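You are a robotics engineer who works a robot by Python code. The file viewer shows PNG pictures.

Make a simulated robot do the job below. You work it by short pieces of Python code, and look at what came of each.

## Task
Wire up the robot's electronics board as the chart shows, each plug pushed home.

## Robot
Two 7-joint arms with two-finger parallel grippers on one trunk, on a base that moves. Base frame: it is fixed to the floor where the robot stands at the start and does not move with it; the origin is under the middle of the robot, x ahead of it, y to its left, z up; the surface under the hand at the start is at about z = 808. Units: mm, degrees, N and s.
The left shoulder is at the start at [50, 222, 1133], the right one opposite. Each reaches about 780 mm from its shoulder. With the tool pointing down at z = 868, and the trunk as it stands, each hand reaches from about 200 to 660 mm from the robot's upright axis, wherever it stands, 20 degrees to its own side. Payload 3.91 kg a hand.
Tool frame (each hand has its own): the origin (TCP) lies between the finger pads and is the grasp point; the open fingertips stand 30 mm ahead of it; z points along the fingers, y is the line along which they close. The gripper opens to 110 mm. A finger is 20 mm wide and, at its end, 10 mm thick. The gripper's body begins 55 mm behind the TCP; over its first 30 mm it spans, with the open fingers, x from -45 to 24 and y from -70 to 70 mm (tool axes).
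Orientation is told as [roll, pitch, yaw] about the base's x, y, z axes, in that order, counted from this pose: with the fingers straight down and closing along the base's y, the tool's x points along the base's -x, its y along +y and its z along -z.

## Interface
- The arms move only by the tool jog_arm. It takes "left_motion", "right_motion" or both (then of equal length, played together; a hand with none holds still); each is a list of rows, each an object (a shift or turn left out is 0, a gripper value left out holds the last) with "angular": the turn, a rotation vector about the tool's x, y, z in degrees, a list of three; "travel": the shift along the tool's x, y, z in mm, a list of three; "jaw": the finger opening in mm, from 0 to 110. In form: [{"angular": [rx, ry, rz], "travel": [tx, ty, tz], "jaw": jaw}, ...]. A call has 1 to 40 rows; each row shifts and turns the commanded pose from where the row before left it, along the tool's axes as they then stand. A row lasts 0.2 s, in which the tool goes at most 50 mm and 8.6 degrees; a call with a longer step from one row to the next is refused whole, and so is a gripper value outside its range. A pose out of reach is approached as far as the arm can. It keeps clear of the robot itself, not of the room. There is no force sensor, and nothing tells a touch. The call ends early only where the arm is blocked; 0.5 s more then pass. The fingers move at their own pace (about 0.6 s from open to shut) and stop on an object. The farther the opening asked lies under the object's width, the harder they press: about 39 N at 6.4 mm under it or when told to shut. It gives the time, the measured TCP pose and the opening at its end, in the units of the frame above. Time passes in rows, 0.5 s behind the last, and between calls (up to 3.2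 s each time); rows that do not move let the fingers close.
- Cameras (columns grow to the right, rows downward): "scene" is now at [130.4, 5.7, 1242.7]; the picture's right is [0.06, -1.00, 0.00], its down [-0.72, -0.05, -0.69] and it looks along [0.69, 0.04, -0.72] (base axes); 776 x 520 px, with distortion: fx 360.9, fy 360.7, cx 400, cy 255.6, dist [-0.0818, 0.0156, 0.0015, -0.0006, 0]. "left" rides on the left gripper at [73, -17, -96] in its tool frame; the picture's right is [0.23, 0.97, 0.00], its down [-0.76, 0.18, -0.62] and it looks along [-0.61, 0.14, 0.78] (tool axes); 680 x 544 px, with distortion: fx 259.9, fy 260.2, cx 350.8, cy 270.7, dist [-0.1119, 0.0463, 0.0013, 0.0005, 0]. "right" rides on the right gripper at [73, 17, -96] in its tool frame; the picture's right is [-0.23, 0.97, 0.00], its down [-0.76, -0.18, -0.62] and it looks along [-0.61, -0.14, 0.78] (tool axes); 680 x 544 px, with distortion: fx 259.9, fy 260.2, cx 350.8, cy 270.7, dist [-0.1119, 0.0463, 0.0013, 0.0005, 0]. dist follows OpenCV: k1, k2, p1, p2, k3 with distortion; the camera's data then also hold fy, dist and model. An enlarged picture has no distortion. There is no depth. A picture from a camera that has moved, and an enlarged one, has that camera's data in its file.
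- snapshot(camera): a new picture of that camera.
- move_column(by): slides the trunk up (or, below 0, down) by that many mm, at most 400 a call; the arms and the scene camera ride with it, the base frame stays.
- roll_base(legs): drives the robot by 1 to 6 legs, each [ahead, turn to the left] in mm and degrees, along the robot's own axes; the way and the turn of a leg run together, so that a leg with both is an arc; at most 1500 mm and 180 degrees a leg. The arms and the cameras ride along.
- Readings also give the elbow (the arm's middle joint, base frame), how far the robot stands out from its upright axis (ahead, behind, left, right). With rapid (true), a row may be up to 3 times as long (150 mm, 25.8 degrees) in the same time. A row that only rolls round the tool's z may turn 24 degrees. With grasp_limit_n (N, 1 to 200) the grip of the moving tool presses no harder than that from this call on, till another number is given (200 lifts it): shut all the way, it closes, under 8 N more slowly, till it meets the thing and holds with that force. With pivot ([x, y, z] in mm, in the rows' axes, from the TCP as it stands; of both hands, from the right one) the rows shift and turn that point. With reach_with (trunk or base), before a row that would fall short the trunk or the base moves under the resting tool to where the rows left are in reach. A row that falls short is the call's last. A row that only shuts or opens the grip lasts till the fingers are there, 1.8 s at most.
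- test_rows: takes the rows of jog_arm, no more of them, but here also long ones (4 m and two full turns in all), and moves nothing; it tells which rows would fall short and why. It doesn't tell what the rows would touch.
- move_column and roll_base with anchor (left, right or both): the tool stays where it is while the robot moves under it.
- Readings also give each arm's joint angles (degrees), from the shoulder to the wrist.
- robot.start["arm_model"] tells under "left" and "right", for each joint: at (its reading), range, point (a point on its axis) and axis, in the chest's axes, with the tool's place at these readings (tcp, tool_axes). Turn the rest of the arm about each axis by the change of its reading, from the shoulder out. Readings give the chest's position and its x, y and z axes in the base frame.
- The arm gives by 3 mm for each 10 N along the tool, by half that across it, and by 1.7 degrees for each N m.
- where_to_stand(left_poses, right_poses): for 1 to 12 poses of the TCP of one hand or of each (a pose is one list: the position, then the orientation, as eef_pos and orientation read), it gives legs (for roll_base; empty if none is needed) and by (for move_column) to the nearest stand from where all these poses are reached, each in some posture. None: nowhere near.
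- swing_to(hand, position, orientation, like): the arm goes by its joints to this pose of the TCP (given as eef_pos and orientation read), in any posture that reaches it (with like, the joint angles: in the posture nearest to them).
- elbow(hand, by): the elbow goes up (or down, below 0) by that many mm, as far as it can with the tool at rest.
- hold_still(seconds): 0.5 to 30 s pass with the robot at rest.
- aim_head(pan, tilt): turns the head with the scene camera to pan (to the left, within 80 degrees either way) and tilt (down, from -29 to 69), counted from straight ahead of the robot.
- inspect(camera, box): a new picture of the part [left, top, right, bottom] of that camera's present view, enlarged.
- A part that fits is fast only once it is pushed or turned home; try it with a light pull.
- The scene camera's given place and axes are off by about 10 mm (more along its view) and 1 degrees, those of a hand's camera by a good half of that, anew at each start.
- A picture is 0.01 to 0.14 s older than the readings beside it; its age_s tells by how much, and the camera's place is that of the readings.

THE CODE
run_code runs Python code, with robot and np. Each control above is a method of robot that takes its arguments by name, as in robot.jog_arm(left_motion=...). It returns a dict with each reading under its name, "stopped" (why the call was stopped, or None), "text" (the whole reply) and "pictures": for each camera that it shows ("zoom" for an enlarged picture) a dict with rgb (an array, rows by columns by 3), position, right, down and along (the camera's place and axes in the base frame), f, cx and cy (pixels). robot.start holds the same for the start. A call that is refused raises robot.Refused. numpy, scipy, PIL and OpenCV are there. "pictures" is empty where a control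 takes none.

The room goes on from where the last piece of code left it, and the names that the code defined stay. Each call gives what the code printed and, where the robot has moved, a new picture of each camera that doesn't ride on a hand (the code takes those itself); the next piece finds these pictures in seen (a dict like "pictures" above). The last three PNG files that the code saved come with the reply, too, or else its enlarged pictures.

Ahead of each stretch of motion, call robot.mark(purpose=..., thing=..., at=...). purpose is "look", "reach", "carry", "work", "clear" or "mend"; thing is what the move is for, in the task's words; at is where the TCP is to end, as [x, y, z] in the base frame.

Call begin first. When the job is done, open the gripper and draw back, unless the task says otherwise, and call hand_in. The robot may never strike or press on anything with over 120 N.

Request:
begin()

```text
The code runs in /workdir/runs/start0.
time: 0.0
left_eef_pos: [300.2, 305.6, 1107.0]
left_orientation: [0.0, 0.1, 0.0]
left_finger_gap: 110.0
left_joint angles: [0.5, 120.4, 21.0, 124.0, 126.7, -88.9, 39.3]
left_elbow: [65.2, 475.1, 1291.1]
right_eef_pos: [402.4, -9.7, 1075.6]
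right_orientation: [0.0, 0.0, 0.0]
right_finger_gap: 110.0
right_joint angles: [101.2, 15.1, -78.7, 92.8, -78.2, 103.4, -99.9]
right_elbow: [337.2, -282.8, 1195.1]
trunk travel left (down, up): [-375.0, 107.0]
robot x, y, heading: [-2.3, -3.0, -0.2]
stands out: [448.0, 293.0, 550.0, 341.0]
chest position: [-0.6, -0.1, 1132.5]
chest axes: [[1.0, 0.0, 0.0], [0.0, 1.0, 0.0], [0.0, 0.0, 1.0]]
head pan, tilt: [3.6, 46.4]
at 0 s; pictures: scene
```

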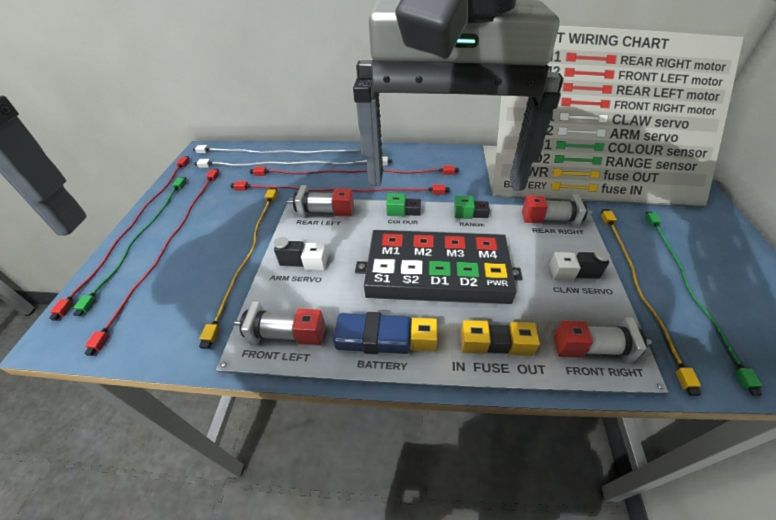

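```python
import numpy as np, cv2
from PIL import Image
print(robot.start.keys())
print(robot.start['text'])
p=robot.start['pictures']['scene']
print({k:v for k,v in p.items() if k!='rgb'})
r=robot.snapshot(camera='right'); Image.fromarray(r['pictures']['right']['rgb']).save('r.png')
print({k:v for k,v in r['pictures']['right'].items() if k!='rgb'})
l=robot.snapshot(camera='left'); Image.fromarray(l['pictures']['left']['rgb']).save('l.png')
z=robot.inspect(camera='scene',box=[480,10,760,220]); Image.fromarray(z['pictures']['zoom']['rgb']).save('z.png')
print({k:v for k,v in z['pictures']['zoom'].items() if k!='rgb'}, z['pictures']['zoom']['rgb'].shape)
print(robot.start['arm_model'])
```

```text
dict_keys(['stopped', 'text', 'time', 'left_eef_pos', 'left_orientation', 'left_finger_gap', 'left_joint angles', 'left_elbow', 'right_eef_pos', 'right_orientation', 'right_finger_gap', 'right_joint angles', 'right_elbow', 'trunk travel left (down, up)', 'robot x, y, heading', 'stands out', 'chest position', 'chest axes', 'head pan, tilt', 'pictures', 'arm_model'])
time: 0.0
left_eef_pos: [300.2, 305.6, 1107.0]
left_orientation: [0.0, 0.1, 0.0]
left_finger_gap: 110.0
left_joint angles: [0.5, 120.4, 21.0, 124.0, 126.7, -88.9, 39.3]
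left_elbow: [65.2, 475.1, 1291.1]
right_eef_pos: [402.4, -9.7, 1075.6]
right_orientation: [0.0, 0.0, 0.0]
right_finger_gap: 110.0
right_joint angles: [101.2, 15.1, -78.7, 92.8, -78.2, 103.4, -99.9]
right_elbow: [337.2, -282.8, 1195.1]
trunk travel left (down, up): [-375.0, 107.0]
robot x, y, heading: [-2.3, -3.0, -0.2]
stands out: [448.0, 293.0, 550.0, 341.0]
chest position: [-0.6, -0.1, 1132.5]
chest axes: [[1.0, 0.0, 0.0], [0.0, 1.0, 0.0], [0.0, 0.0, 1.0]]
head pan, tilt: [3.6, 46.4]
{'position': array([ 130.4,    5.7, 1242.7]), 'right': array([ 0.0634, -0.998 ,  0.    ]), 'down': array([-0.7223, -0.0459, -0.6901]), 'along': array([ 0.6887,  0.0438, -0.7237]), 'f': 360.9, 'cx': 400.0, 'cy': 255.6, 'fy': 360.7, 'dist': array([-0.0818,  0.0156,  0.0015, -0.0006,  0.    ]), 'model': 'radial', 'age_s': 0.049}
{'position': array([ 331. ,    8.3, 1171.1]), 'right': array([ 2.261e-01,  9.741e-01, -1.000e-04]), 'down': array([ 0.761 , -0.1765,  0.6242]), 'along': array([ 0.6081, -0.1413, -0.7812]), 'f': 259.9, 'cx': 350.8, 'cy': 270.7, 'fy': 260.2, 'dist': array([-0.1119,  0.0463,  0.0013,  0.0005,  0.    ]), 'model': 'radial', 'age_s': 0.031}
{'position': array([ 130.4,    5.7, 1242.7]), 'right': array([ 0.0634, -0.998 ,  0.    ]), 'down': array([-0.7223, -0.0459, -0.6901]), 'along': array([ 0.6887,  0.0438, -0.7237]), 'f': 785.9, 'cx': -136.0, 'cy': 597.4, 'age_s': 0.049} (519, 776, 3)
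{'left': {'at': [0.48, 120.39, 21.04, 124.0, 126.66, -88.88, 39.27], 'range': [[-66.0, 170.0], [-23.0, 147.0], [-147.0, 147.0], [2.0, 144.0], [-164.0, 164.0], [-115.0, 115.0], [-172.0, 172.0]], 'point': [[50.0, 157.8, 0.0], [50.0, 222.2, 0.0], [49.6, 299.3, 45.2], [67.3, 475.3, 156.9], [149.0, 429.3, 167.0], [300.6, 305.3, 163.2], [300.6, 305.3, 108.2]], 'axis': [[0.0, -1.0, 0.0], [1.0, 0.0, 0.0084], [0.0043, -0.8626, -0.5058], [0.3659, 0.4721, -0.802], [-0.774, 0.6329, 0.0195], [-0.6331, -0.7741, 0.0], [-0.0001, 0.0, 1.0]], 'slides': [False, False, False, False, False, False, False], 'tcp': [300.6, 305.3, -26.8], 'tool_axes': [[-1.0, 0.0, -0.0001], [0.0, 1.0, 0.0], [0.0001, 0.0, -1.0]]}, 'right': {'at': [101.21, 15.13, -78.71, 92.77, -78.19, 103.44, -99.9], 'range': [[-66.0, 170.0], [-23.0, 147.0], [-147.0, 147.0], [2.0, 144.0], [-164.0, 164.0], [-115.0, 115.0], [-172.0, 172.0]], 'point': [[50.0, -157.8, 0.0], [50.0, -222.2, 0.0], [134.5, -245.5, 16.8], [336.1, -281.0, 60.7], [370.6, -197.0, 86.1], [403.3, -9.3, 131.6], [403.3, -9.3, 76.6]], 'axis': [[0.0, -1.0, 0.0], [0.1944, 0.0, -0.9809], [0.9469, -0.261, 0.1877], [-0.2408, -0.189, 0.952], [0.1671, 0.9581, 0.2325], [-0.9851, 0.1718, 0.0], [0.0, 0.0, -1.0]], 'slides': [False, False, False, False, False, False, False], 'tcp': [403.3, -9.3, -58.4], 'tool_axes': [[-1.0, -0.0001, 0.0], [-0.0001, 1.0, 0.0], [0.0, 0.0, -1.0]]}}
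at 0 s; pictures: r.png, l.png, z.png
```

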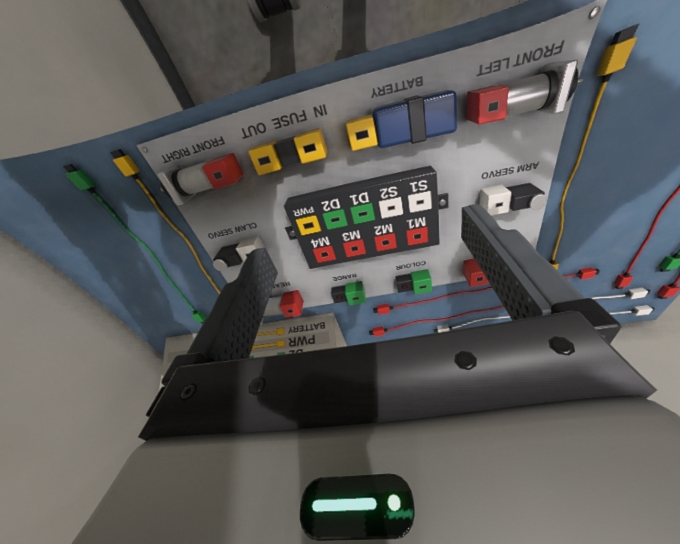

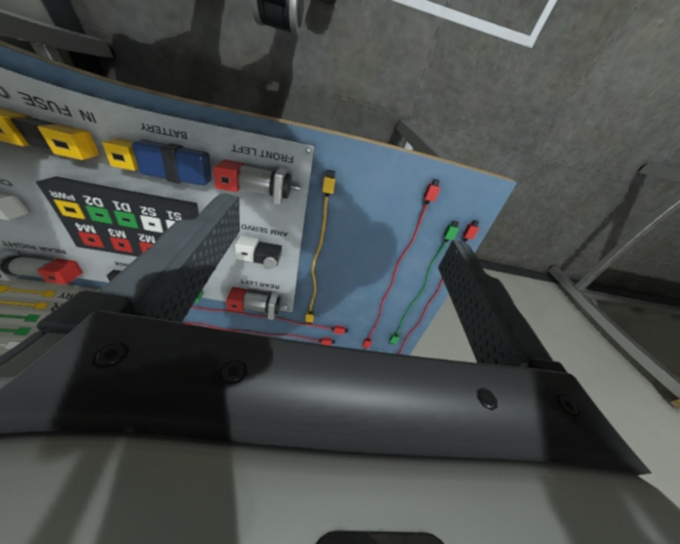

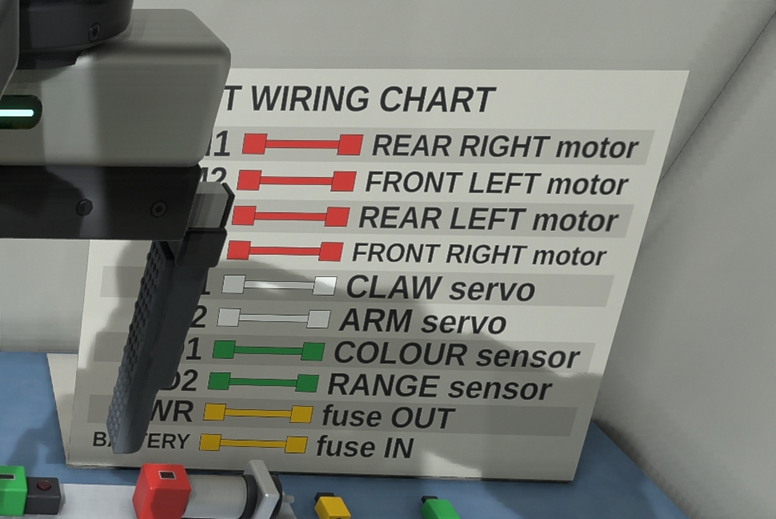

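```python
def zoom(cam,box,name):
    z=robot.inspect(camera=cam,box=list(box))['pictures']['zoom']; Image.fromarray(z['rgb']).save(name); return z
z1=zoom('scene',[340,210,540,344],'a.png')
z2=zoom('scene',[30,270,250,390],'b.png')
z3=zoom('scene',[640,320,776,411],'c.png')
```

```text
at 0 s; pictures: a.png, b.png, c.png
```

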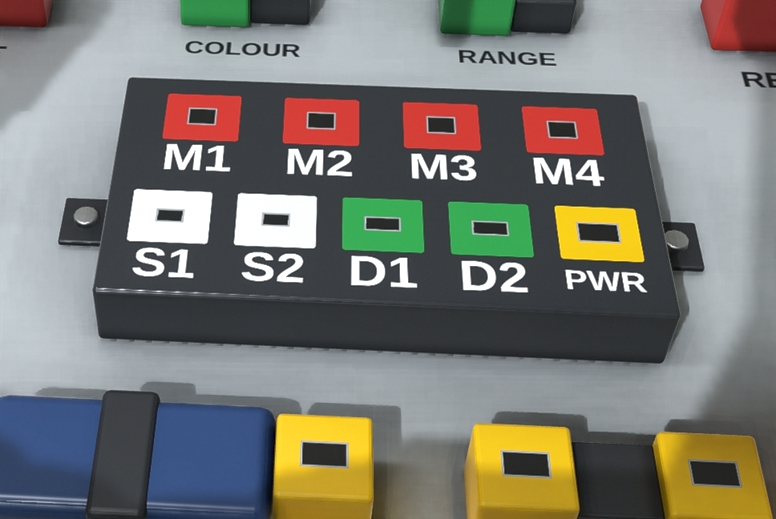

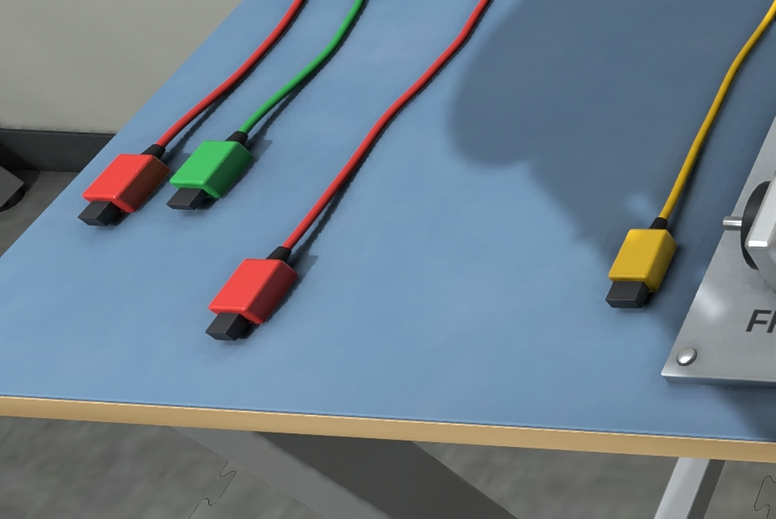

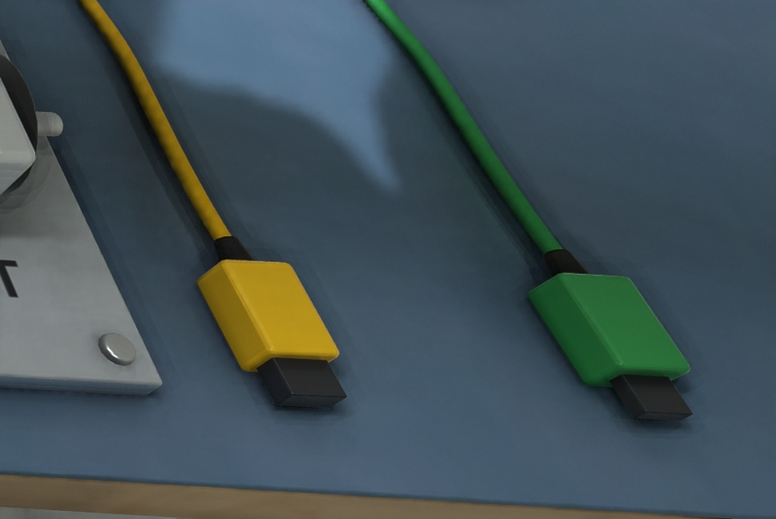

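```python
z4=zoom('scene',[160,130,300,224],'a.png')
z5=zoom('scene',[340,135,500,242],'b.png')
z6=zoom('scene',[220,270,450,390],'c.png')
```

```text
at 0 s; pictures: a.png, b.png, c.png
```

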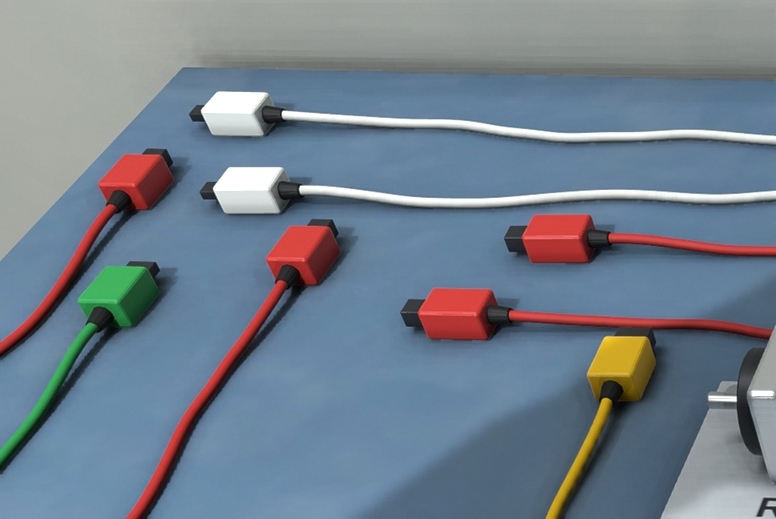

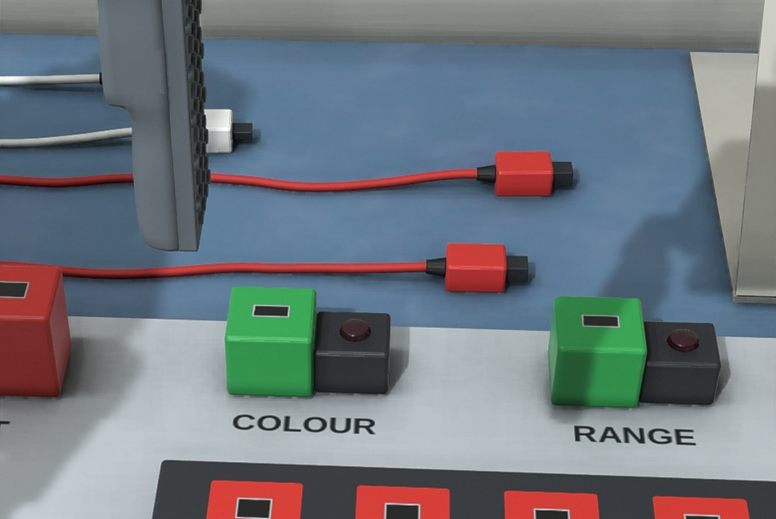

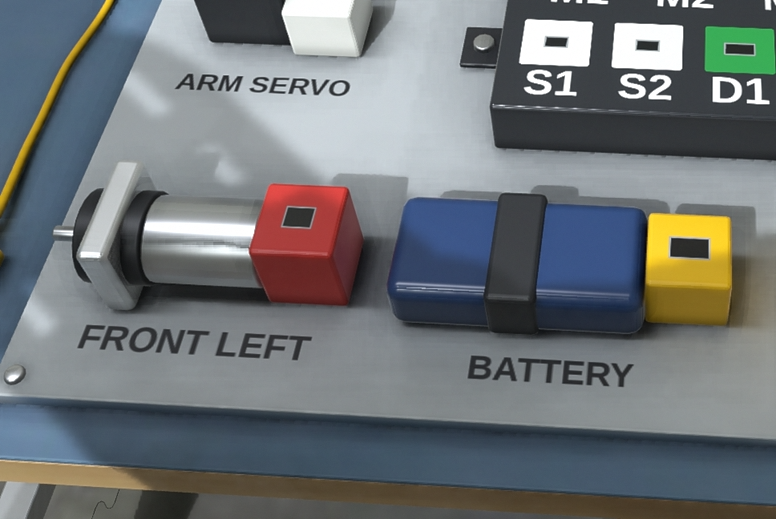

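```python
from scipy.spatial.transform import Rotation as Rot
from scipy.optimize import least_squares
np.set_printoptions(precision=2,suppress=True,linewidth=160)
R0=np.diag([-1.,1,-1])
def ori2R(o): return Rot.from_euler('xyz',o,degrees=True).as_matrix()@R0
def R2ori(R): return Rot.from_matrix(R@R0.T).as_euler('xyz',degrees=True)
def camR(p): 
    M=np.array([p['right'],p['down'],p['along']]).T
    u,s,vt=np.linalg.svd(M); return u@vt
def Kof(p): return np.array([[p['f'],0,p['cx']],[0,p.get('fy',p['f']),p['cy']],[0,0,1.]])
def norm_xy(p,uv):
    uv=np.array(uv,float).reshape(-1,1,2)
    d=p.get('dist',None)
    return cv2.undistortPointsIter(uv,Kof(p),None if d is None else np.array(d,float),None,None,(3,100,1e-9)).reshape(-1,2)
def rays(p,uv):
    n=norm_xy(p,uv); d=np.c_[n,np.ones(len(n))]@camR(p).T
    return d/np.linalg.norm(d,axis=1,keepdims=True)
def onz(p,uv,z):
    d=rays(p,uv); t=(z-p['position'][2])/d[:,2]
    return p['position']+d*t[:,None]
def proj(p,X):
    X=np.array(X,float).reshape(-1,3); c=(X-p['position'])@camR(p)
    d=p.get('dist',None)
    return cv2.projectPoints(c,np.zeros(3),np.zeros(3),Kof(p),None if d is None else np.array(d,float))[0].reshape(-1,2)
def tri(obs):
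    A=np.zeros((3,3));b=np.zeros(3)
    for p,uv in obs:
        d=rays(p,uv)[0];M=np.eye(3)-np.outer(d,d);A+=M;b+=M@p['position']
    X=np.linalg.solve(A,b)
    return X,[np.linalg.norm(np.cross(X-p['position'],rays(p,uv)[0])) for p,uv in obs]
S0=robot.start['pictures']['scene'];RC0=r['pictures']['right'];LC0=l['pictures']['left']
spx=dict(M1=(392,240),M2=(423,241),M3=(454,243),M4=(487,244),S1=(383,266),S2=(411,267),D1=(439,268),D2=(467,269),PWR=(496,270),FL=(308,319),BAT=(424,328),FIN=(476,331),FOUT=(524,332),FR=(574,331),RL=(342,195),COL=(396,198),RNG=(464,200),RR=(536,201),ARM=(314,249),CLAW=(566,258))
rpx=dict(M1=(417,235),M2=(385,241),M3=(353,247),M4=(323,253),S1=(419,201),S2=(390,207),D1=(362,212),D2=(334,218),PWR=(307,224),FL=(493,106),BAT=(359,134),FIN=(311,147),FOUT=(263,158),FR=(219,171),ARM=(496,201),COL=(422,283),RNG=(354,295),RR=(290,307))
lpx=dict(FL=(225,177),BAT=(118,155),PWR=(69,208),D2=(97,214),D1=(124,219),ARM=(243,251),RL=(234,303),M4=(90,240))
for k in spx:
    o=[(S0,spx[k])]
    if k in rpx:o.append((RC0,rpx[k]))
    if k in lpx:o.append((LC0,lpx[k]))
    if len(o)>1: X,e=tri(o);print(k,X,np.array(e))
print('table corners',tri([(S0,(0,371)),(LC0,(516,181))]))
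zoom('right',[270,150,450,294],'a.png');zoom('left',[300,160,500,320],'b.png');zoom('right',[470,170,680,340],'c.png')
```

```text
M1 [531.42  49.89 857.92] [6.65 6.65]
M2 [534.42   3.38 854.54] [7.79 7.79]
M3 [543.2  -45.7  842.78] [8.13 8.13]
M4 [539.03 -94.56 847.96] [10.11 11.    1.14]
S1 [487.25  59.3  845.8 ] [5.89 5.89]
S2 [488.89  19.04 843.9 ] [7.02 7.02]
D1 [481.65 -20.71 852.21] [8.   9.15 2.18]
D2 [482.45 -60.71 851.21] [ 8.63 10.05  2.45]
PWR [ 484.96 -102.55  847.08] [ 9.91 11.43  3.29]
FL [383.92 145.2  852.71] [4.83 9.2  5.63]
BAT [384.92  -3.31 844.12] [5.97 9.16 4.32]
FIN [395.11 -69.21 823.21] [10.59 10.59]
FOUT [ 393.07 -133.23  826.6 ] [10.14 10.14]
FR [ 393.49 -198.31  830.7 ] [11.37 11.37]
RL [640.74 142.74 849.55] [4.85 4.85]
COL [586.33  46.24 897.06] [5.62 5.62]
RNG [610.56 -60.44 876.37] [9.13 9.13]
RR [ 648.52 -191.88  846.53] [13.01 13.01]
ARM [506.9  164.94 849.33] [3.92 2.74 4.13]
table corners (array([298.69, 580.78, 795.2 ]), [np.float64(1.2414645330694793), np.float64(1.2414645330694454)])
at 0 s; pictures: a.png, b.png, c.png
```

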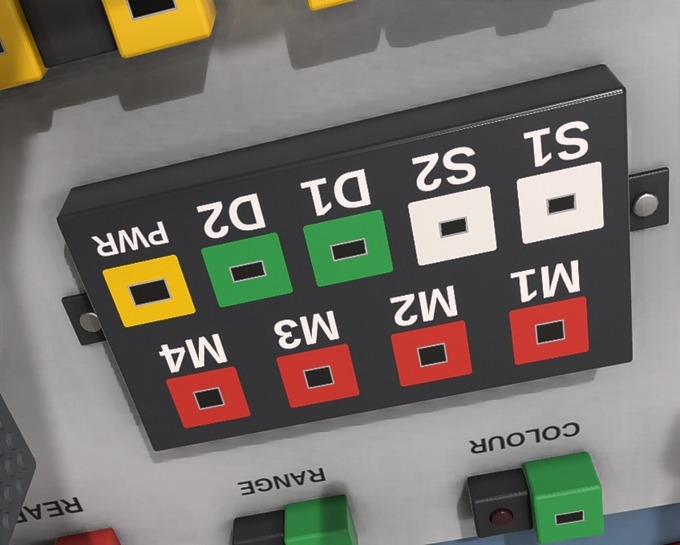

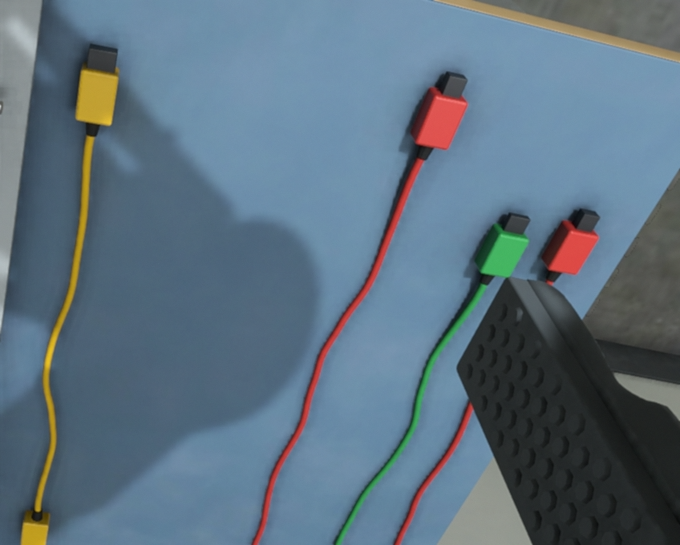

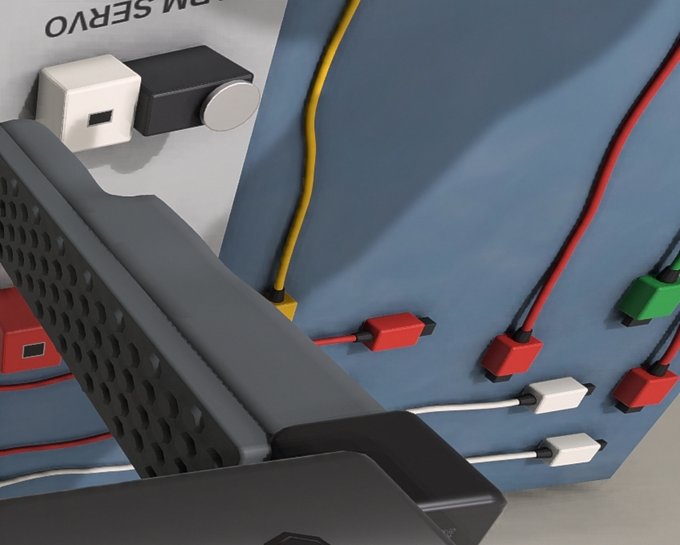

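```python
SZ={'scene':(776,520),'left':(680,544),'right':(680,544)}
def zoomat(cam,uv,k=6):
    W,H=SZ[cam];w,h=W/k,H/k
    x0=int(round(np.clip(uv[0]-w/2,0,W-w-1)));y0=int(round(np.clip(uv[1]-h/2,0,H-h-1)))
    return robot.inspect(camera=cam,box=[x0,y0,x0+int(round(w)),y0+int(round(h))])['pictures']['zoom']
def full2zoom(pf,pz,uv):
    n=norm_xy(pf,uv); return n*pz['f']+[pz['cx'],pz['cy']]
from scipy import ndimage as ndi
def line_x(l1,l2):
    A=np.array([l1[:2],l2[:2]]);return np.linalg.solve(A,[l1[2],l2[2]])
def refine_quad(g,q,w=3.0):
    # g: gray float image; q 4x2; edges dark inside -> light outside
    c=q.mean(0);L=[]
    for i in range(4):
        a,b=q[i],q[(i+1)%4];t=(b-a)/np.linalg.norm(b-a);n=np.array([t[1],-t[0]])
        if n@((a+b)/2-c)<0:n=-n
        s=np.linspace(.2,.8,15);o=np.arange(-w,w+.01,.25)
        P=a+np.outer(s,b-a);pts=[]
        for p in P:
            xy=p+np.outer(o,n);v=ndi.map_coordinates(g,[xy[:,1],xy[:,0]],order=1)
            d=np.clip(np.diff(v),0,None)**2
            pts.append(p+n*((d*(o[1:]+o[:-1])/2).sum()/(d.sum()+1e-9)))
        pts=np.array(pts);m=pts.mean(0);vt=np.linalg.svd(pts-m)[2];L.append(np.r_[vt[1],vt[1]@m])
    return np.array([line_x(L[i-1],L[i]) for i in range(4)])
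def find_slot(pz,uv,rad=25,thr=None):
    g=pz['rgb'].astype(float).max(2);gs=ndi.gaussian_filter(g,1.0)
    u,v=int(uv[0]),int(uv[1]);y0,x0=max(v-rad,0),max(u-rad,0)
    g2=ndi.uniform_filter(gs,7)
    win=g2[y0:v+rad,x0:u+rad];yy,xx=np.mgrid[:win.shape[0],:win.shape[1]]
    j=np.unravel_index((win+0.6*np.hypot(yy+y0-v,xx+x0-u)).argmin(),win.shape);j=(j[0]+y0,j[1]+x0)
    m=gs<gs[j]+(thr or 25);lab,_=ndi.label(m);m=ndi.binary_fill_holes(lab==lab[j])
    cnt=max(cv2.findContours(m.astype(np.uint8),0,1)[0],key=len);hull=cv2.convexHull(cnt)
    for e in np.linspace(.01,.15,30):
        ap=cv2.approxPolyDP(hull,e*cv2.arcLength(hull,True),True)
        if len(ap)<=4:break
    if len(ap)!=4: return None
    q=ap.reshape(4,2).astype(float)
    gg=ndi.gaussian_filter(pz['rgb'].astype(float).mean(2),.6)
    q=refine_quad(gg,q);q=refine_quad(gg,q,2.5)
    return q
def order_q(pz,q,z=845):
    X=onz(pz,q,z);d=X-X.mean(0);a=np.arctan2(d[:,1],d[:,0]);return q[np.argsort(a)] # (-x,-y),(+x,-y),(+x,+y),(-x,+y)
def tile(ims,cols,name):
    h,w=ims[0].shape[:2];rows=(len(ims)+cols-1)//cols;out=np.zeros((rows*h,cols*w,3),np.uint8)
    for i,im in enumerate(ims): out[i//cols*h:i//cols*h+im.shape[0],i%cols*w:i%cols*w+im.shape[1]]=im
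    Image.fromarray(out).save(name)
def crop_show(pz,q,c,lab,s=70,k=1.4):
    im=cv2.getRectSubPix(pz['rgb'],(2*s,2*s),(float(round(c[0])),float(round(c[1]))))
    im=cv2.resize(im,None,fx=k,fy=k)
    if q is not None:
        for p in q:
            pp=(p-np.round(c)+s-.5+.5)*k-.5;cv2.circle(im,(int(round(pp[0])),int(round(pp[1]))),1,(255,0,255),-1)
    cv2.putText(im,lab,(2,14),0,.5,(0,255,255),1);return im
OBS=[]  # (view id, cam, picture dict(no rgb), name, 4x2 px)
def strip(p): return {k:v for k,v in p.items() if k!='rgb'}
for cam,pf,px,fn in (('scene',S0,spx,'a.png'),('right',RC0,rpx,'b.png'),('left',LC0,lpx,'c.png')):
    ims=[]
    for k,uv in px.items():
        pz=zoomat(cam,uv);c=full2zoom(pf,pz,uv)[0];q=find_slot(pz,c,14)
        if q is not None:
            q=order_q(pz,q);OBS.append((cam+'0',cam,strip(pz),k,q))
        ims.append(crop_show(pz,q,c,k))
    tile(ims,5,fn)
```

```text
at 0 s; pictures: a.png, b.png, c.png
```

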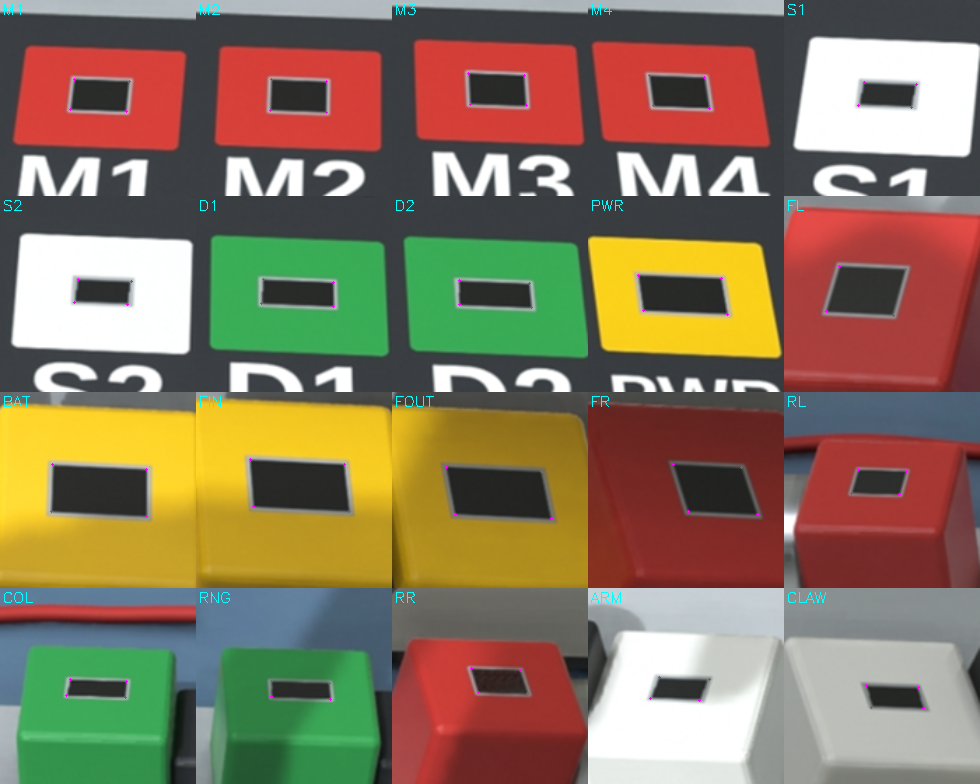

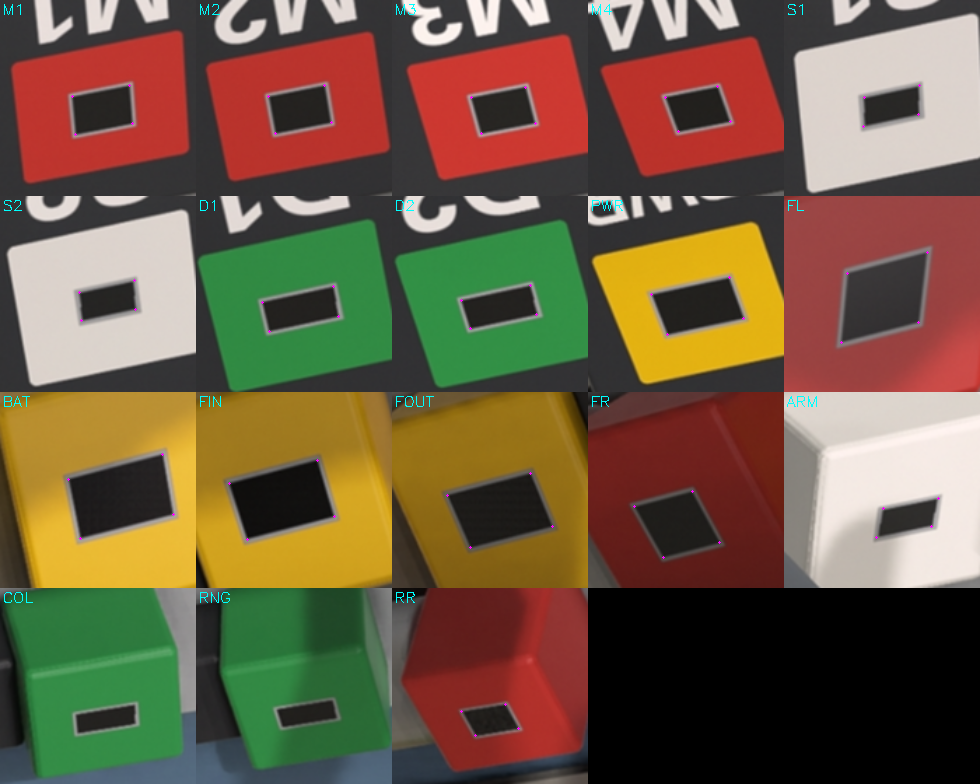

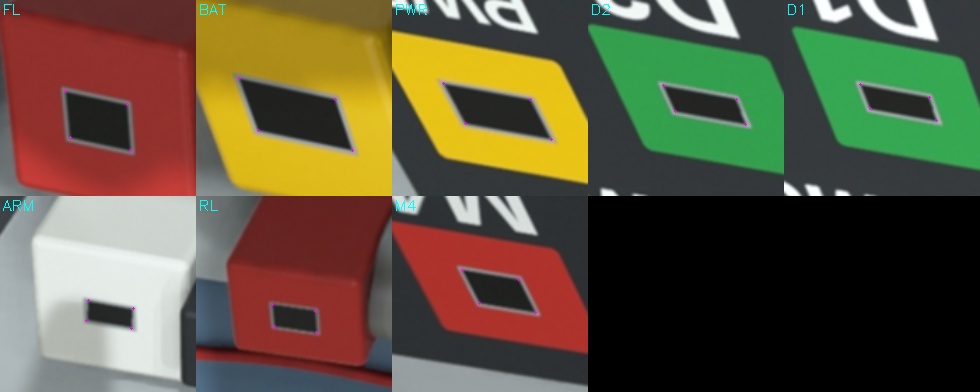

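```python
NAMES=list(spx)
COLR={k:('r' if k[0]=='M' or k in('FL','FR','RL','RR') else 'w' if k in('S1','S2','ARM','CLAW') else 'g' if k in('D1','D2','COL','RNG') else 'y') for k in NAMES}
ZG={k:(0 if k in('M1','M2','M3','M4','S1','S2','D1','D2','PWR') else 1 if COLR[k]=='r' else 2 if k=='BAT' else 3 if COLR[k]=='y' else 4 if COLR[k]=='g' else 5) for k in NAMES}
CAL={c:np.zeros(6) for c in SZ}
def fix(p,cam,cal=None,vw=None):
    c=CAL[cam] if cal is None else cal
    R=camR(p);q=dict(p);q['position']=p['position']+R@c[:3];Rn=R@Rot.from_rotvec(np.radians(c[3:])).as_matrix()
    if vw is not None:
        q['position']=q['position']+vw[:3];Rn=Rot.from_rotvec(np.radians(vw[3:])).as_matrix()@Rn
    q['right'],q['down'],q['along']=Rn.T;return q
SG=np.array([[-1,-1],[1,-1],[1,1],[-1,1]])
def corners(c,sz,yaw):
    a=np.radians(yaw);Rz=np.array([[np.cos(a),-np.sin(a)],[np.sin(a),np.cos(a)]])
    return np.c_[c[:2]+(SG*sz/2)@Rz.T,np.full(4,c[2])]
def pproj(p,X):
    c=(np.array(X,float).reshape(-1,3)-p['position'])@np.array([p['right'],p['down'],p['along']]).T
    return c[:,:2]/c[:,2:]*p['f']+[p['cx'],p['cy']]
SOCK={k:onz(S0,spx[k],848)[0] for k in NAMES}
def BA(verbose=True,vs=(0.5,0.1)):
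    global SOCK,CAL,SLOT,BYAW,VW
    views=sorted({o[0] for o in OBS})
    x0=np.r_[np.concatenate([SOCK[k][:2] for k in NAMES]),[848]*6,[9,12,5,10,6,14,9,16],0,np.concatenate([CAL[c] for c in SZ]),np.zeros(6*len(views))]
    def unp(x):
        S={k:np.r_[x[2*i:2*i+2],x[40+ZG[k]]] for i,k in enumerate(NAMES)}
        sl={c:x[46+2*i:48+2*i] for i,c in enumerate('rwgy')}
        cal={c:x[55+6*i:61+6*i] for i,c in enumerate(SZ)}
        vw={v:x[73+6*i:79+6*i] for i,v in enumerate(views)}
        return S,sl,x[54],cal,vw
    def res(x):
        S,sl,yaw,cal,vw=unp(x);R=[]
        for v,cam,p,k,q in OBS:
            e=pproj(fix(p,cam,cal[cam],vw[v]),corners(S[k],sl[COLR[k]],yaw))-q
            m=e.mean(0);R+=[m/0.4,((e-m)/1.0).ravel()]
        R.append(cal['scene']/[7,7,10,.8,.8,.8])
        for c in('left','right'):R.append(cal[c]/[4,4,6,.5,.5,.5])
        for v in views:R.append(vw[v]/np.repeat(vs,3))
        return np.concatenate(R)
    s=least_squares(res,x0,loss='soft_l1',x_scale='jac')
    SOCK,SLOT,BYAW,CAL,VW=unp(s.x)
    sd=np.sqrt(np.diag(np.linalg.inv(s.jac.T@s.jac)))
    if verbose:
        print('rms',np.sqrt((s.fun**2).mean()),'yaw',BYAW,SLOT)
        for i,k in enumerate(NAMES):print(k,SOCK[k],sd[2*i:2*i+2],sd[40+ZG[k]].round(2))
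        for i,c in enumerate(SZ):print(c,CAL[c],sd[55+6*i:61+6*i])
        for v in views:print(v,VW[v])
BA()
```

```text
rms 46.18463341519067 yaw 0.12223997375045145 {'r': array([ 8.12, 10.16]), 'w': array([5.29, 9.12]), 'g': array([ 5.5 , 12.07]), 'y': array([ 8.14, 14.12])}
M1 [538.36  54.63 846.26] [8.53 5.74] 10.74
M2 [538.64   6.9  846.26] [8.55 6.64] 10.74
M3 [538.89 -40.75 846.26] [8.57 7.63] 10.74
M4 [539.16 -88.49 846.26] [8.61 8.69] 10.74
S1 [484.41  62.26 846.26] [7.39 5.49] 10.74
S2 [484.71  22.56 846.26] [7.41 6.23] 10.74
D1 [485.09 -17.26 846.26] [7.44 7.04] 10.74
D2 [485.32 -56.97 846.26] [7.47 7.9 ] 10.74
PWR [485.58 -96.66 846.26] [7.51 8.79] 10.74
FL [383.8  149.06 854.09] [5.59 4.08] 10.56
BAT [384.66   2.14 846.14] [5.65 6.49] 10.73
FIN [385.   -62.41 846.19] [5.73 7.88] 10.74
FOUT [ 385.35 -122.01  846.19] [5.81 9.25] 10.74
FR [ 385.71 -184.65  854.09] [ 5.92 10.73] 10.56
RL [638.11 150.38 854.09] [10.81  4.7 ] 10.56
COL [616.59  54.4  864.83] [10.46  5.94] 10.51
RNG [618.95 -71.34 864.83] [10.7   8.49] 10.51
RR [ 640.57 -183.53  854.09] [10.97 11.07] 10.56
ARM [510.75 171.61 846.13] [7.95 4.17] 10.74
CLAW [ 513.16 -205.91  846.13] [ 8.2  11.39] 10.74
scene [-5.32 -2.14 17.88 -0.34 -0.59  0.15] [5.98 3.59 6.77 0.14 0.27 0.27]
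left [ 1.09  0.83  3.68 -0.17  0.14  0.14] [4.16 2.98 6.22 0.13 0.24 0.28]
right [-6.13 -0.77 -7.26  0.2  -0.02 -0.21] [6.13 3.19 6.65 0.17 0.24 0.28]
left0 [ 0.02  0.02 -0.01  0.01 -0.   -0.  ]
right0 [-0.04 -0.04  0.02 -0.    0.01  0.01]
scene0 [ 0.02  0.02 -0.01  0.01  0.01  0.  ]
at 0 s; pictures: none, as the robot has not moved
```

```python
def resid(thr=0):
    for v,cam,p,k,q in OBS:
        e=pproj(fix(p,cam,None,VW[v]),corners(SOCK[k],SLOT[COLR[k]],BYAW))-q
        if np.abs(e).max()>thr:print(v,k,e.mean(0),np.abs(e-e.mean(0)).max().round(1),p['f'],p['cx'],p['cy'])
resid()
```

```text
scene0 M1 [-0.12  0.02] 0.3 2143.1 438.6 350.1
scene0 M2 [-0.3   0.01] 0.3 2138.6 253.1 344.4
scene0 M3 [-0.2  -0.01] 0.3 2129.6 68.0 332.6
scene0 M4 [-0.04 -0.02] 0.3 2116.3 -127.2 326.7
scene0 S1 [-0.03 -0.07] 1.1 2140.8 492.4 194.8
scene0 S2 [-0.03 -0.08] 1.1 2143.1 324.9 188.9
scene0 D1 [-0.1   0.07] 0.9 2136.3 157.4 182.9
scene0 D2 [-0.04 -0.07] 0.8 2127.3 -9.2 177.2
scene0 PWR [-0.2   0.14] 0.2 2114.1 -180.2 171.3
scene0 FL [ 0.12 -0.  ] 0.2 2101.0 936.2 -118.8
scene0 BAT [0.15 0.02] 0.2 2120.7 247.5 -173.1
scene0 FIN [ 0.16 -0.15] 0.2 2096.6 -59.5 -188.2
scene0 FOUT [-0.14  0.16] 0.2 2071.0 -338.3 -192.3
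scene0 FR [ 0.08 -0.13] 0.3 2016.6 -614.2 -179.4
scene0 RL [-0.02 -0.1 ] 0.5 2107.5 735.2 616.4
scene0 COL [0.7  0.89] 1.8 2129.6 414.6 599.9
scene0 RNG [47.2  -0.88] 1.8 2107.5 10.4 587.3
scene0 RR [0.06 0.15] 0.4 2067.4 -408.2 580.0
scene0 ARM [-0.21  0.1 ] 1.1 2120.7 903.0 297.1
scene0 CLAW [-0.  0.] 0.9 2049.3 -577.5 244.2
right0 M1 [-0.1   0.03] 0.1 1509.1 -53.7 484.6
right0 M2 [-0.27  0.06] 0.1 1527.1 136.7 448.6
right0 M3 [-0.2   0.03] 0.1 1540.9 329.8 412.7
right0 M4 [-0.14 -0.08] 0.1 1531.7 510.8 376.5
right0 S1 [-0.04 -0.05] 1.0 1474.3 -59.5 679.8
right0 S2 [-0.05 -0.06] 1.0 1497.3 109.0 647.3
right0 D1 [-0.02 -0.03] 0.7 1513.6 275.7 618.9
right0 D2 [-0.12  0.04] 0.8 1516.5 444.5 584.6
right0 PWR [-0.12  0.25] 0.1 1510.6 606.1 549.5
right0 FL [0.08 0.02] 0.5 1382.7 -459.8 1198.6
right0 BAT [ 0.14 -0.03] 0.2 1418.5 295.8 1047.2
right0 FIN [ 0.13 -0.15] 0.2 1418.5 573.2 973.6
right0 FOUT [-0.11  0.16] 0.2 1406.8 844.4 909.6
right0 FR [ 0.05 -0.13] 0.4 1405.5 1095.7 839.8
right0 ARM [-0.1   0.04] 1.2 1409.4 -484.8 670.4
right0 COL [1.77 0.28] 317.1 1514.2 -82.9 196.1
right0 RNG [  0.67 -76.44] 351.2 1540.9 323.8 123.6
right0 RR [0.09 0.11] 0.3 1512.0 707.6 52.0
left0 FL [ 0.05 -0.07] 0.2 1413.2 1064.2 807.8
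left0 BAT [-0.    0.03] 0.4 1426.3 1703.3 949.1
left0 PWR [-0.01 -0.07] 0.3 1449.2 2005.6 646.1
left0 D2 [ 0.1  -0.12] 1.2 1445.2 1842.5 609.3
left0 D1 [-0.11  0.16] 1.0 1402.2 1643.4 569.7
left0 ARM [-0.08  0.09] 1.1 1462.2 972.9 387.1
left0 RL [-0.01 -0.09] 0.5 1450.0 1021.4 80.9
left0 M4 [0.05 0.09] 0.6 1450.6 1888.1 456.0
at 0 s; pictures: none, as the robot has not moved
```

```python
OBS=[o for o in OBS if not(o[0]=='right0' and o[3] in('COL','RNG'))]
BA(False)
def observe(cam,view,names,show=None,rad=10):
    pf=robot.snapshot(camera=cam)['pictures'][cam];ims=[];W,H=SZ[cam];got={}
    for k in names:
        pfx=fix(pf,cam)
        if (SOCK[k]-pfx['position'])@pfx['along']<30: continue
        uv=proj(pfx,SOCK[k])[0]
        if not(8<uv[0]<W-8 and 8<uv[1]<H-8):continue
        pz=zoomat(cam,uv);pzx=fix(pz,cam);c=pproj(pzx,SOCK[k])[0]
        pq=pproj(pzx,corners(SOCK[k],SLOT[COLR[k]],BYAW))
        try:q=find_slot(pz,c,rad)
        except Exception as e:q=None
        if q is not None:
            q=order_q(pz,q);e=q-pq
            if np.abs(e-e.mean(0)).max()>0.12*np.linalg.norm(pq[0]-pq[2])or np.abs(e.mean(0)).max()>60:q=None
        if q is not None:OBS.append((view,cam,strip(pz),k,q));got[k]=(q-pq).mean(0)
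        s=int(max(70,np.linalg.norm(pq[0]-pq[2])*.8))
        ims.append(crop_show(pz,q,c,k+('' if q is not None else ' X'),s,98/s)[:196,:196])
    if show and ims:tile(ims,5,show)
    return got
print(observe('right','right0',['COL','RNG','CLAW','RL'],'a.png'))
print(observe('left','left0',['FIN','FOUT','M3','M2','S2','CLAW','RR'],'b.png'))
BA();resid(1.5)
```

```text
{'COL': array([0.01, 0.59]), 'RNG': array([0.19, 0.18]), 'RL': array([0.51, 0.45])}
{'FIN': array([-0.65, -0.11]), 'M3': array([-0.75,  0.16]), 'S2': array([-0.47,  0.16]), 'RR': array([-1.4 , -0.46])}
rms 0.36091767005361053 yaw 0.14073708007704577 {'r': array([ 8.08, 10.12]), 'w': array([5.26, 9.1 ]), 'g': array([ 5.4 , 12.05]), 'y': array([ 8.12, 14.09])}
M1 [537.57  55.13 846.15] [8.35 5.63] 10.55
M2 [537.8    7.46 846.15] [8.37 6.51] 10.55
M3 [538.02 -40.12 846.15] [8.39 7.48] 10.55
M4 [538.24 -87.73 846.15] [8.43 8.51] 10.55
S1 [483.74  62.74 846.15] [7.24 5.38] 10.55
S2 [484.03  23.08 846.15] [7.26 6.1 ] 10.55
D1 [484.36 -16.68 846.15] [7.29 6.89] 10.55
D2 [484.56 -56.32 846.15] [7.32 7.73] 10.55
PWR [484.79 -95.94 846.15] [7.36 8.6 ] 10.55
FL [383.25 149.44 854.15] [5.48 4.02] 10.38
BAT [384.07   2.65 846.14] [5.55 6.35] 10.55
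FIN [384.43 -61.81 846.15] [5.62 7.71] 10.55
FOUT [ 384.76 -121.29  846.15] [5.71 9.05] 10.55
FR [ 385.06 -183.73  854.15] [ 5.83 10.5 ] 10.38
RL [637.   150.86 854.15] [10.57  4.66] 10.38
COL [642.71  57.61 843.98] [10.71  5.86] 10.63
RNG [643.34 -61.36 843.98] [10.76  8.15] 10.63
RR [ 638.9  -182.33  854.15] [10.71 10.83] 10.38
ARM [510.06 172.   846.09] [7.79 4.13] 10.56
CLAW [ 512.11 -204.79  846.09] [ 8.04 11.15] 10.56
scene [-4.92 -2.12 18.12 -0.4  -0.7   0.2 ] [5.86 3.57 6.66 0.12 0.26 0.27]
left [ 1.1   0.99  3.56 -0.1   0.19  0.18] [4.16 2.98 6.12 0.12 0.24 0.28]
right [-6.03 -0.93 -7.03  0.3   0.02 -0.18] [6.   3.19 6.53 0.13 0.24 0.28]
left0 [ 0.02  0.02 -0.01  0.01 -0.   -0.  ]
right0 [-0.04 -0.04  0.02 -0.    0.01  0.01]
scene0 [ 0.02  0.02 -0.01  0.01  0.01  0.  ]
at 0 s; pictures: a.png, b.png
```

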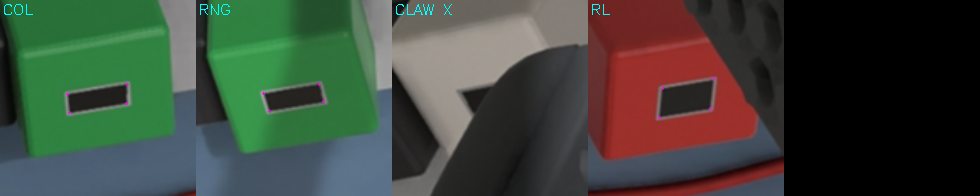

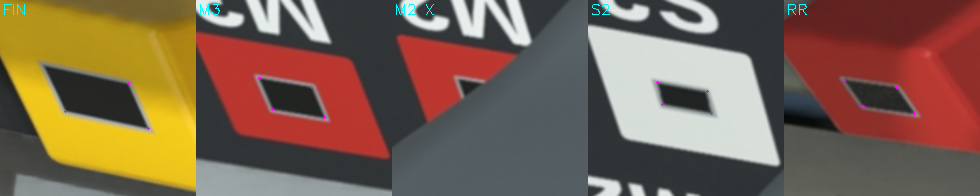

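```python
def grid(pz,name,step=50):
    im=pz['rgb'].copy();H,W=im.shape[:2]
    for x in range(0,W,step):cv2.line(im,(x,0),(x,6),(255,0,255),1);cv2.putText(im,str(x),(x+2,16),0,.35,(255,0,255),1)
    for y in range(0,H,step):cv2.line(im,(0,y),(6,y),(255,0,255),1);cv2.putText(im,str(y),(8,y+4),0,.35,(255,0,255),1)
    Image.fromarray(im).save(name)
za=zoomat('scene',(208,336),10);grid(za,'a.png')
zb=zoomat('left',(329,183),10);grid(zb,'b.png')
zc=zoomat('right',(618,56),6);grid(zc,'c.png')
```

```text
at 0 s; pictures: a.png, b.png, c.png
```

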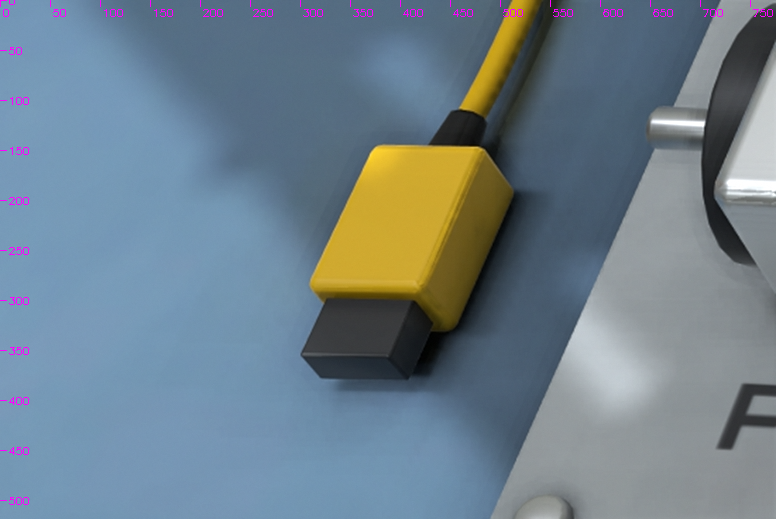

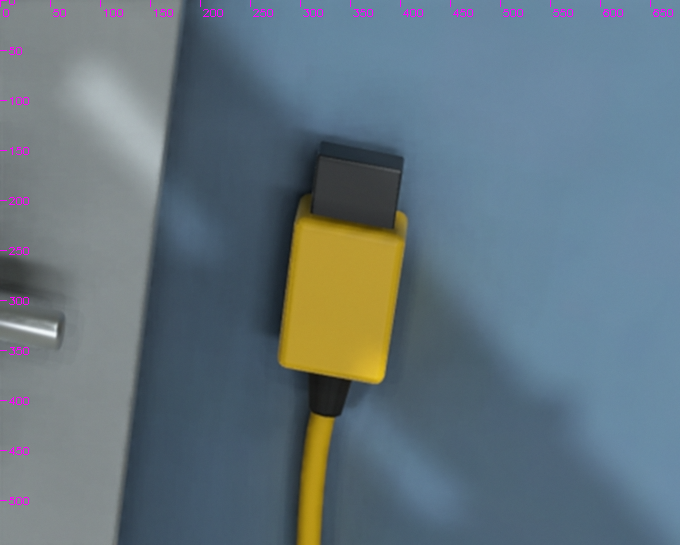

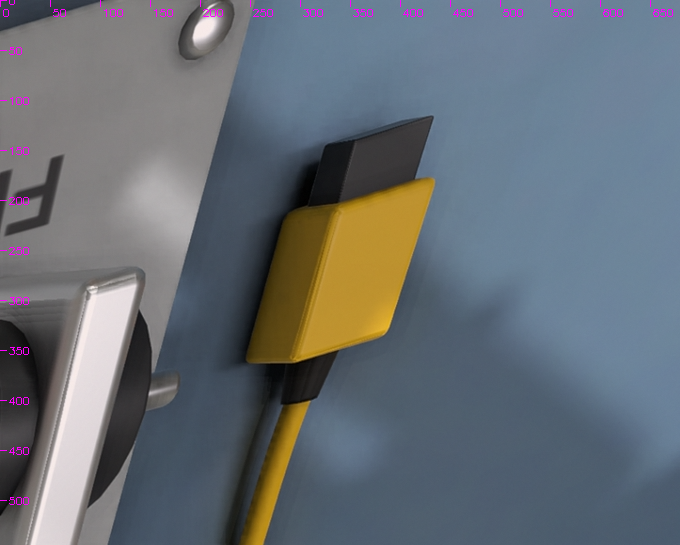

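```python
A,B,C=fix(za,'scene'),fix(zb,'left'),fix(zc,'right')
P={'nose top +y':[(A,(301,354)),(B,(402,171)),(C,(433,116))],
'nose top -y':[(A,(388,356)),(B,(317,157)),(C,(355,141))],
'nose bot -y':[(A,(408,379)),(B,(320,142)),(C,(325,144))],
'nose bot +y':[(A,(321,378)),(B,(404,157))],
'body top front +y':[(A,(309,283)),(B,(406,237)),(C,(436,176))],
'body top front -y':[(A,(420,285)),(B,(295,220)),(C,(338,204))],
'body top back +y':[(A,(374,144)),(B,(383,384)),(C,(388,337))],
'body top back -y':[(A,(483,146)),(B,(277,366)),(C,(296,364))],
'body bot back -y':[(A,(516,191)),(C,(245,363))],
'body bot front -y':[(A,(453,332)),(B,(301,193)),(C,(287,210))],
'boot end':[(A,(471,116)),(B,(325,411)),(C,(298,400))]}
for k,o in P.items():X,e=tri(o);print(k,X,np.array(e))
```

```text
nose top +y [353.76 295.66 817.53] [0.2  0.06 0.17]
nose top -y [354.24 282.99 818.01] [0.24 0.17 0.15]
nose bot -y [354.1  282.88 811.5 ] [0.17 0.14 0.14]
nose bot +y [353.88 295.71 810.48] [0.01 0.01]
body top front +y [362.77 297.91 820.02] [0.55 0.42 0.15]
body top front -y [363.08 281.19 821.31] [0.25 0.2  0.31]
body top back +y [386.06 299.02 820.03] [0.27 0.28 0.47]
body top back -y [386.38 282.42 821.07] [0.45 0.18 0.62]
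body bot back -y [386.42 282.51 808.46] [0.35 0.35]
body bot front -y [362.94 281.29 809.19] [0.28 0.23 0.21]
boot end [394.56 290.69 814.48] [0.44 0.19 0.3 ]
at 0 s; pictures: none, as the robot has not moved
```

```python
SF=fix(S0,'scene');TZ=807.4
ppx=dict(rA=[(61,309),(183,161)],gL=[(85,304),(179,184)],rB=[(97,341),(212,175)],yL=[(208,336),(271,194)],w1=[(202,149),(368,152)],w2=[(204,163),(385,161)],rC=[(259,171),(450,171)],rD=[(241,185),(440,189)],yR=[(688,377),(609,216)],gR=[(749,378),(653,218)])
for k,v in ppx.items():
    X=onz(SF,v,TZ+9);print(k,X[0],X[1],np.linalg.norm(X[0]-X[1]).round())
print('table',onz(SF,[(0,371),(193,141),(400,396),(776,416),(480,146)],TZ))
print('board',onz(SF,[(216,370),(667,391),(292,198),(590,203)],TZ+4))
print('chart base',onz(SF,[(488,195),(708,206),(484,146)],TZ+2))
# top view
def topview(p,z,xr=(280,900),yr=(-480,620),s=1.0,name='a.png',rgb=None):
    xs=np.arange(xr[1],xr[0],-1/s);ys=np.arange(yr[1],yr[0],-1/s);Y,X=np.meshgrid(ys,xs)
    uv=proj(p,np.c_[X.ravel(),Y.ravel(),np.full(X.size,z)]).reshape(X.shape+(2,)).astype(np.float32)
    im=cv2.remap(p['rgb'] if rgb is None else rgb,uv[...,0],uv[...,1],cv2.INTER_CUBIC)
    for x in range(int(np.ceil(xr[0]/100))*100,xr[1],100):cv2.putText(im,str(x),(0,int((xr[1]-x)*s)+4),0,.4,(255,0,255),1)
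    for y in range(int(np.ceil(yr[0]/100))*100,yr[1],100):cv2.putText(im,str(y),(int((yr[1]-y)*s)-10,12),0,.4,(255,0,255),1)
    Image.fromarray(im).save(name)
topview(SF,TZ+7)
zoom('scene',[300,0,620,215],'b.png');zoom('left',[0,100,340,372],'c.png')
```

```text
rA [395.01 540.33 816.4 ] [793.49 544.98 816.4 ] 399.0
gL [406.72 506.97 816.4 ] [707.71 508.76 816.4 ] 301.0
rB [349.04 446.04 816.4 ] [740.78 450.93 816.4 ] 392.0
yL [370.18 289.99 816.4 ] [680.59 301.84 816.4 ] 311.0
w1 [844.49 523.87 816.4 ] [839.62 134.68 816.4 ] 389.0
w2 [785.88 490.64 816.4 ] [805.    93.82 816.4 ] 397.0
rC [757.62 353.55 816.4 ] [774.91 -42.12 816.4 ] 396.0
rD [707.6  373.45 816.4 ] [712.1 -21.2 816.4] 395.0
yR [ 347.97 -328.57  816.4 ] [ 653.08 -325.84  816.4 ] 305.0
gR [ 348.95 -409.68  816.4 ] [ 653.79 -408.08  816.4 ] 305.0
table [[ 297.53  567.98  807.4 ]
 [ 897.28  577.25  807.4 ]
 [ 312.52   27.91  807.4 ]
 [ 305.42 -425.25  807.4 ]
 [ 895.58 -114.99  807.4 ]]
board [[ 325.98  261.93  811.4 ]
 [ 331.23 -297.16  811.4 ]
 [ 676.25  259.96  811.4 ]
 [ 695.1  -305.34  811.4 ]]
chart base [[ 708.34 -113.51  809.4 ]
 [ 708.3  -546.6   809.4 ]
 [ 892.71 -123.54  809.4 ]]
at 0 s; pictures: a.png, b.png, c.png
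```

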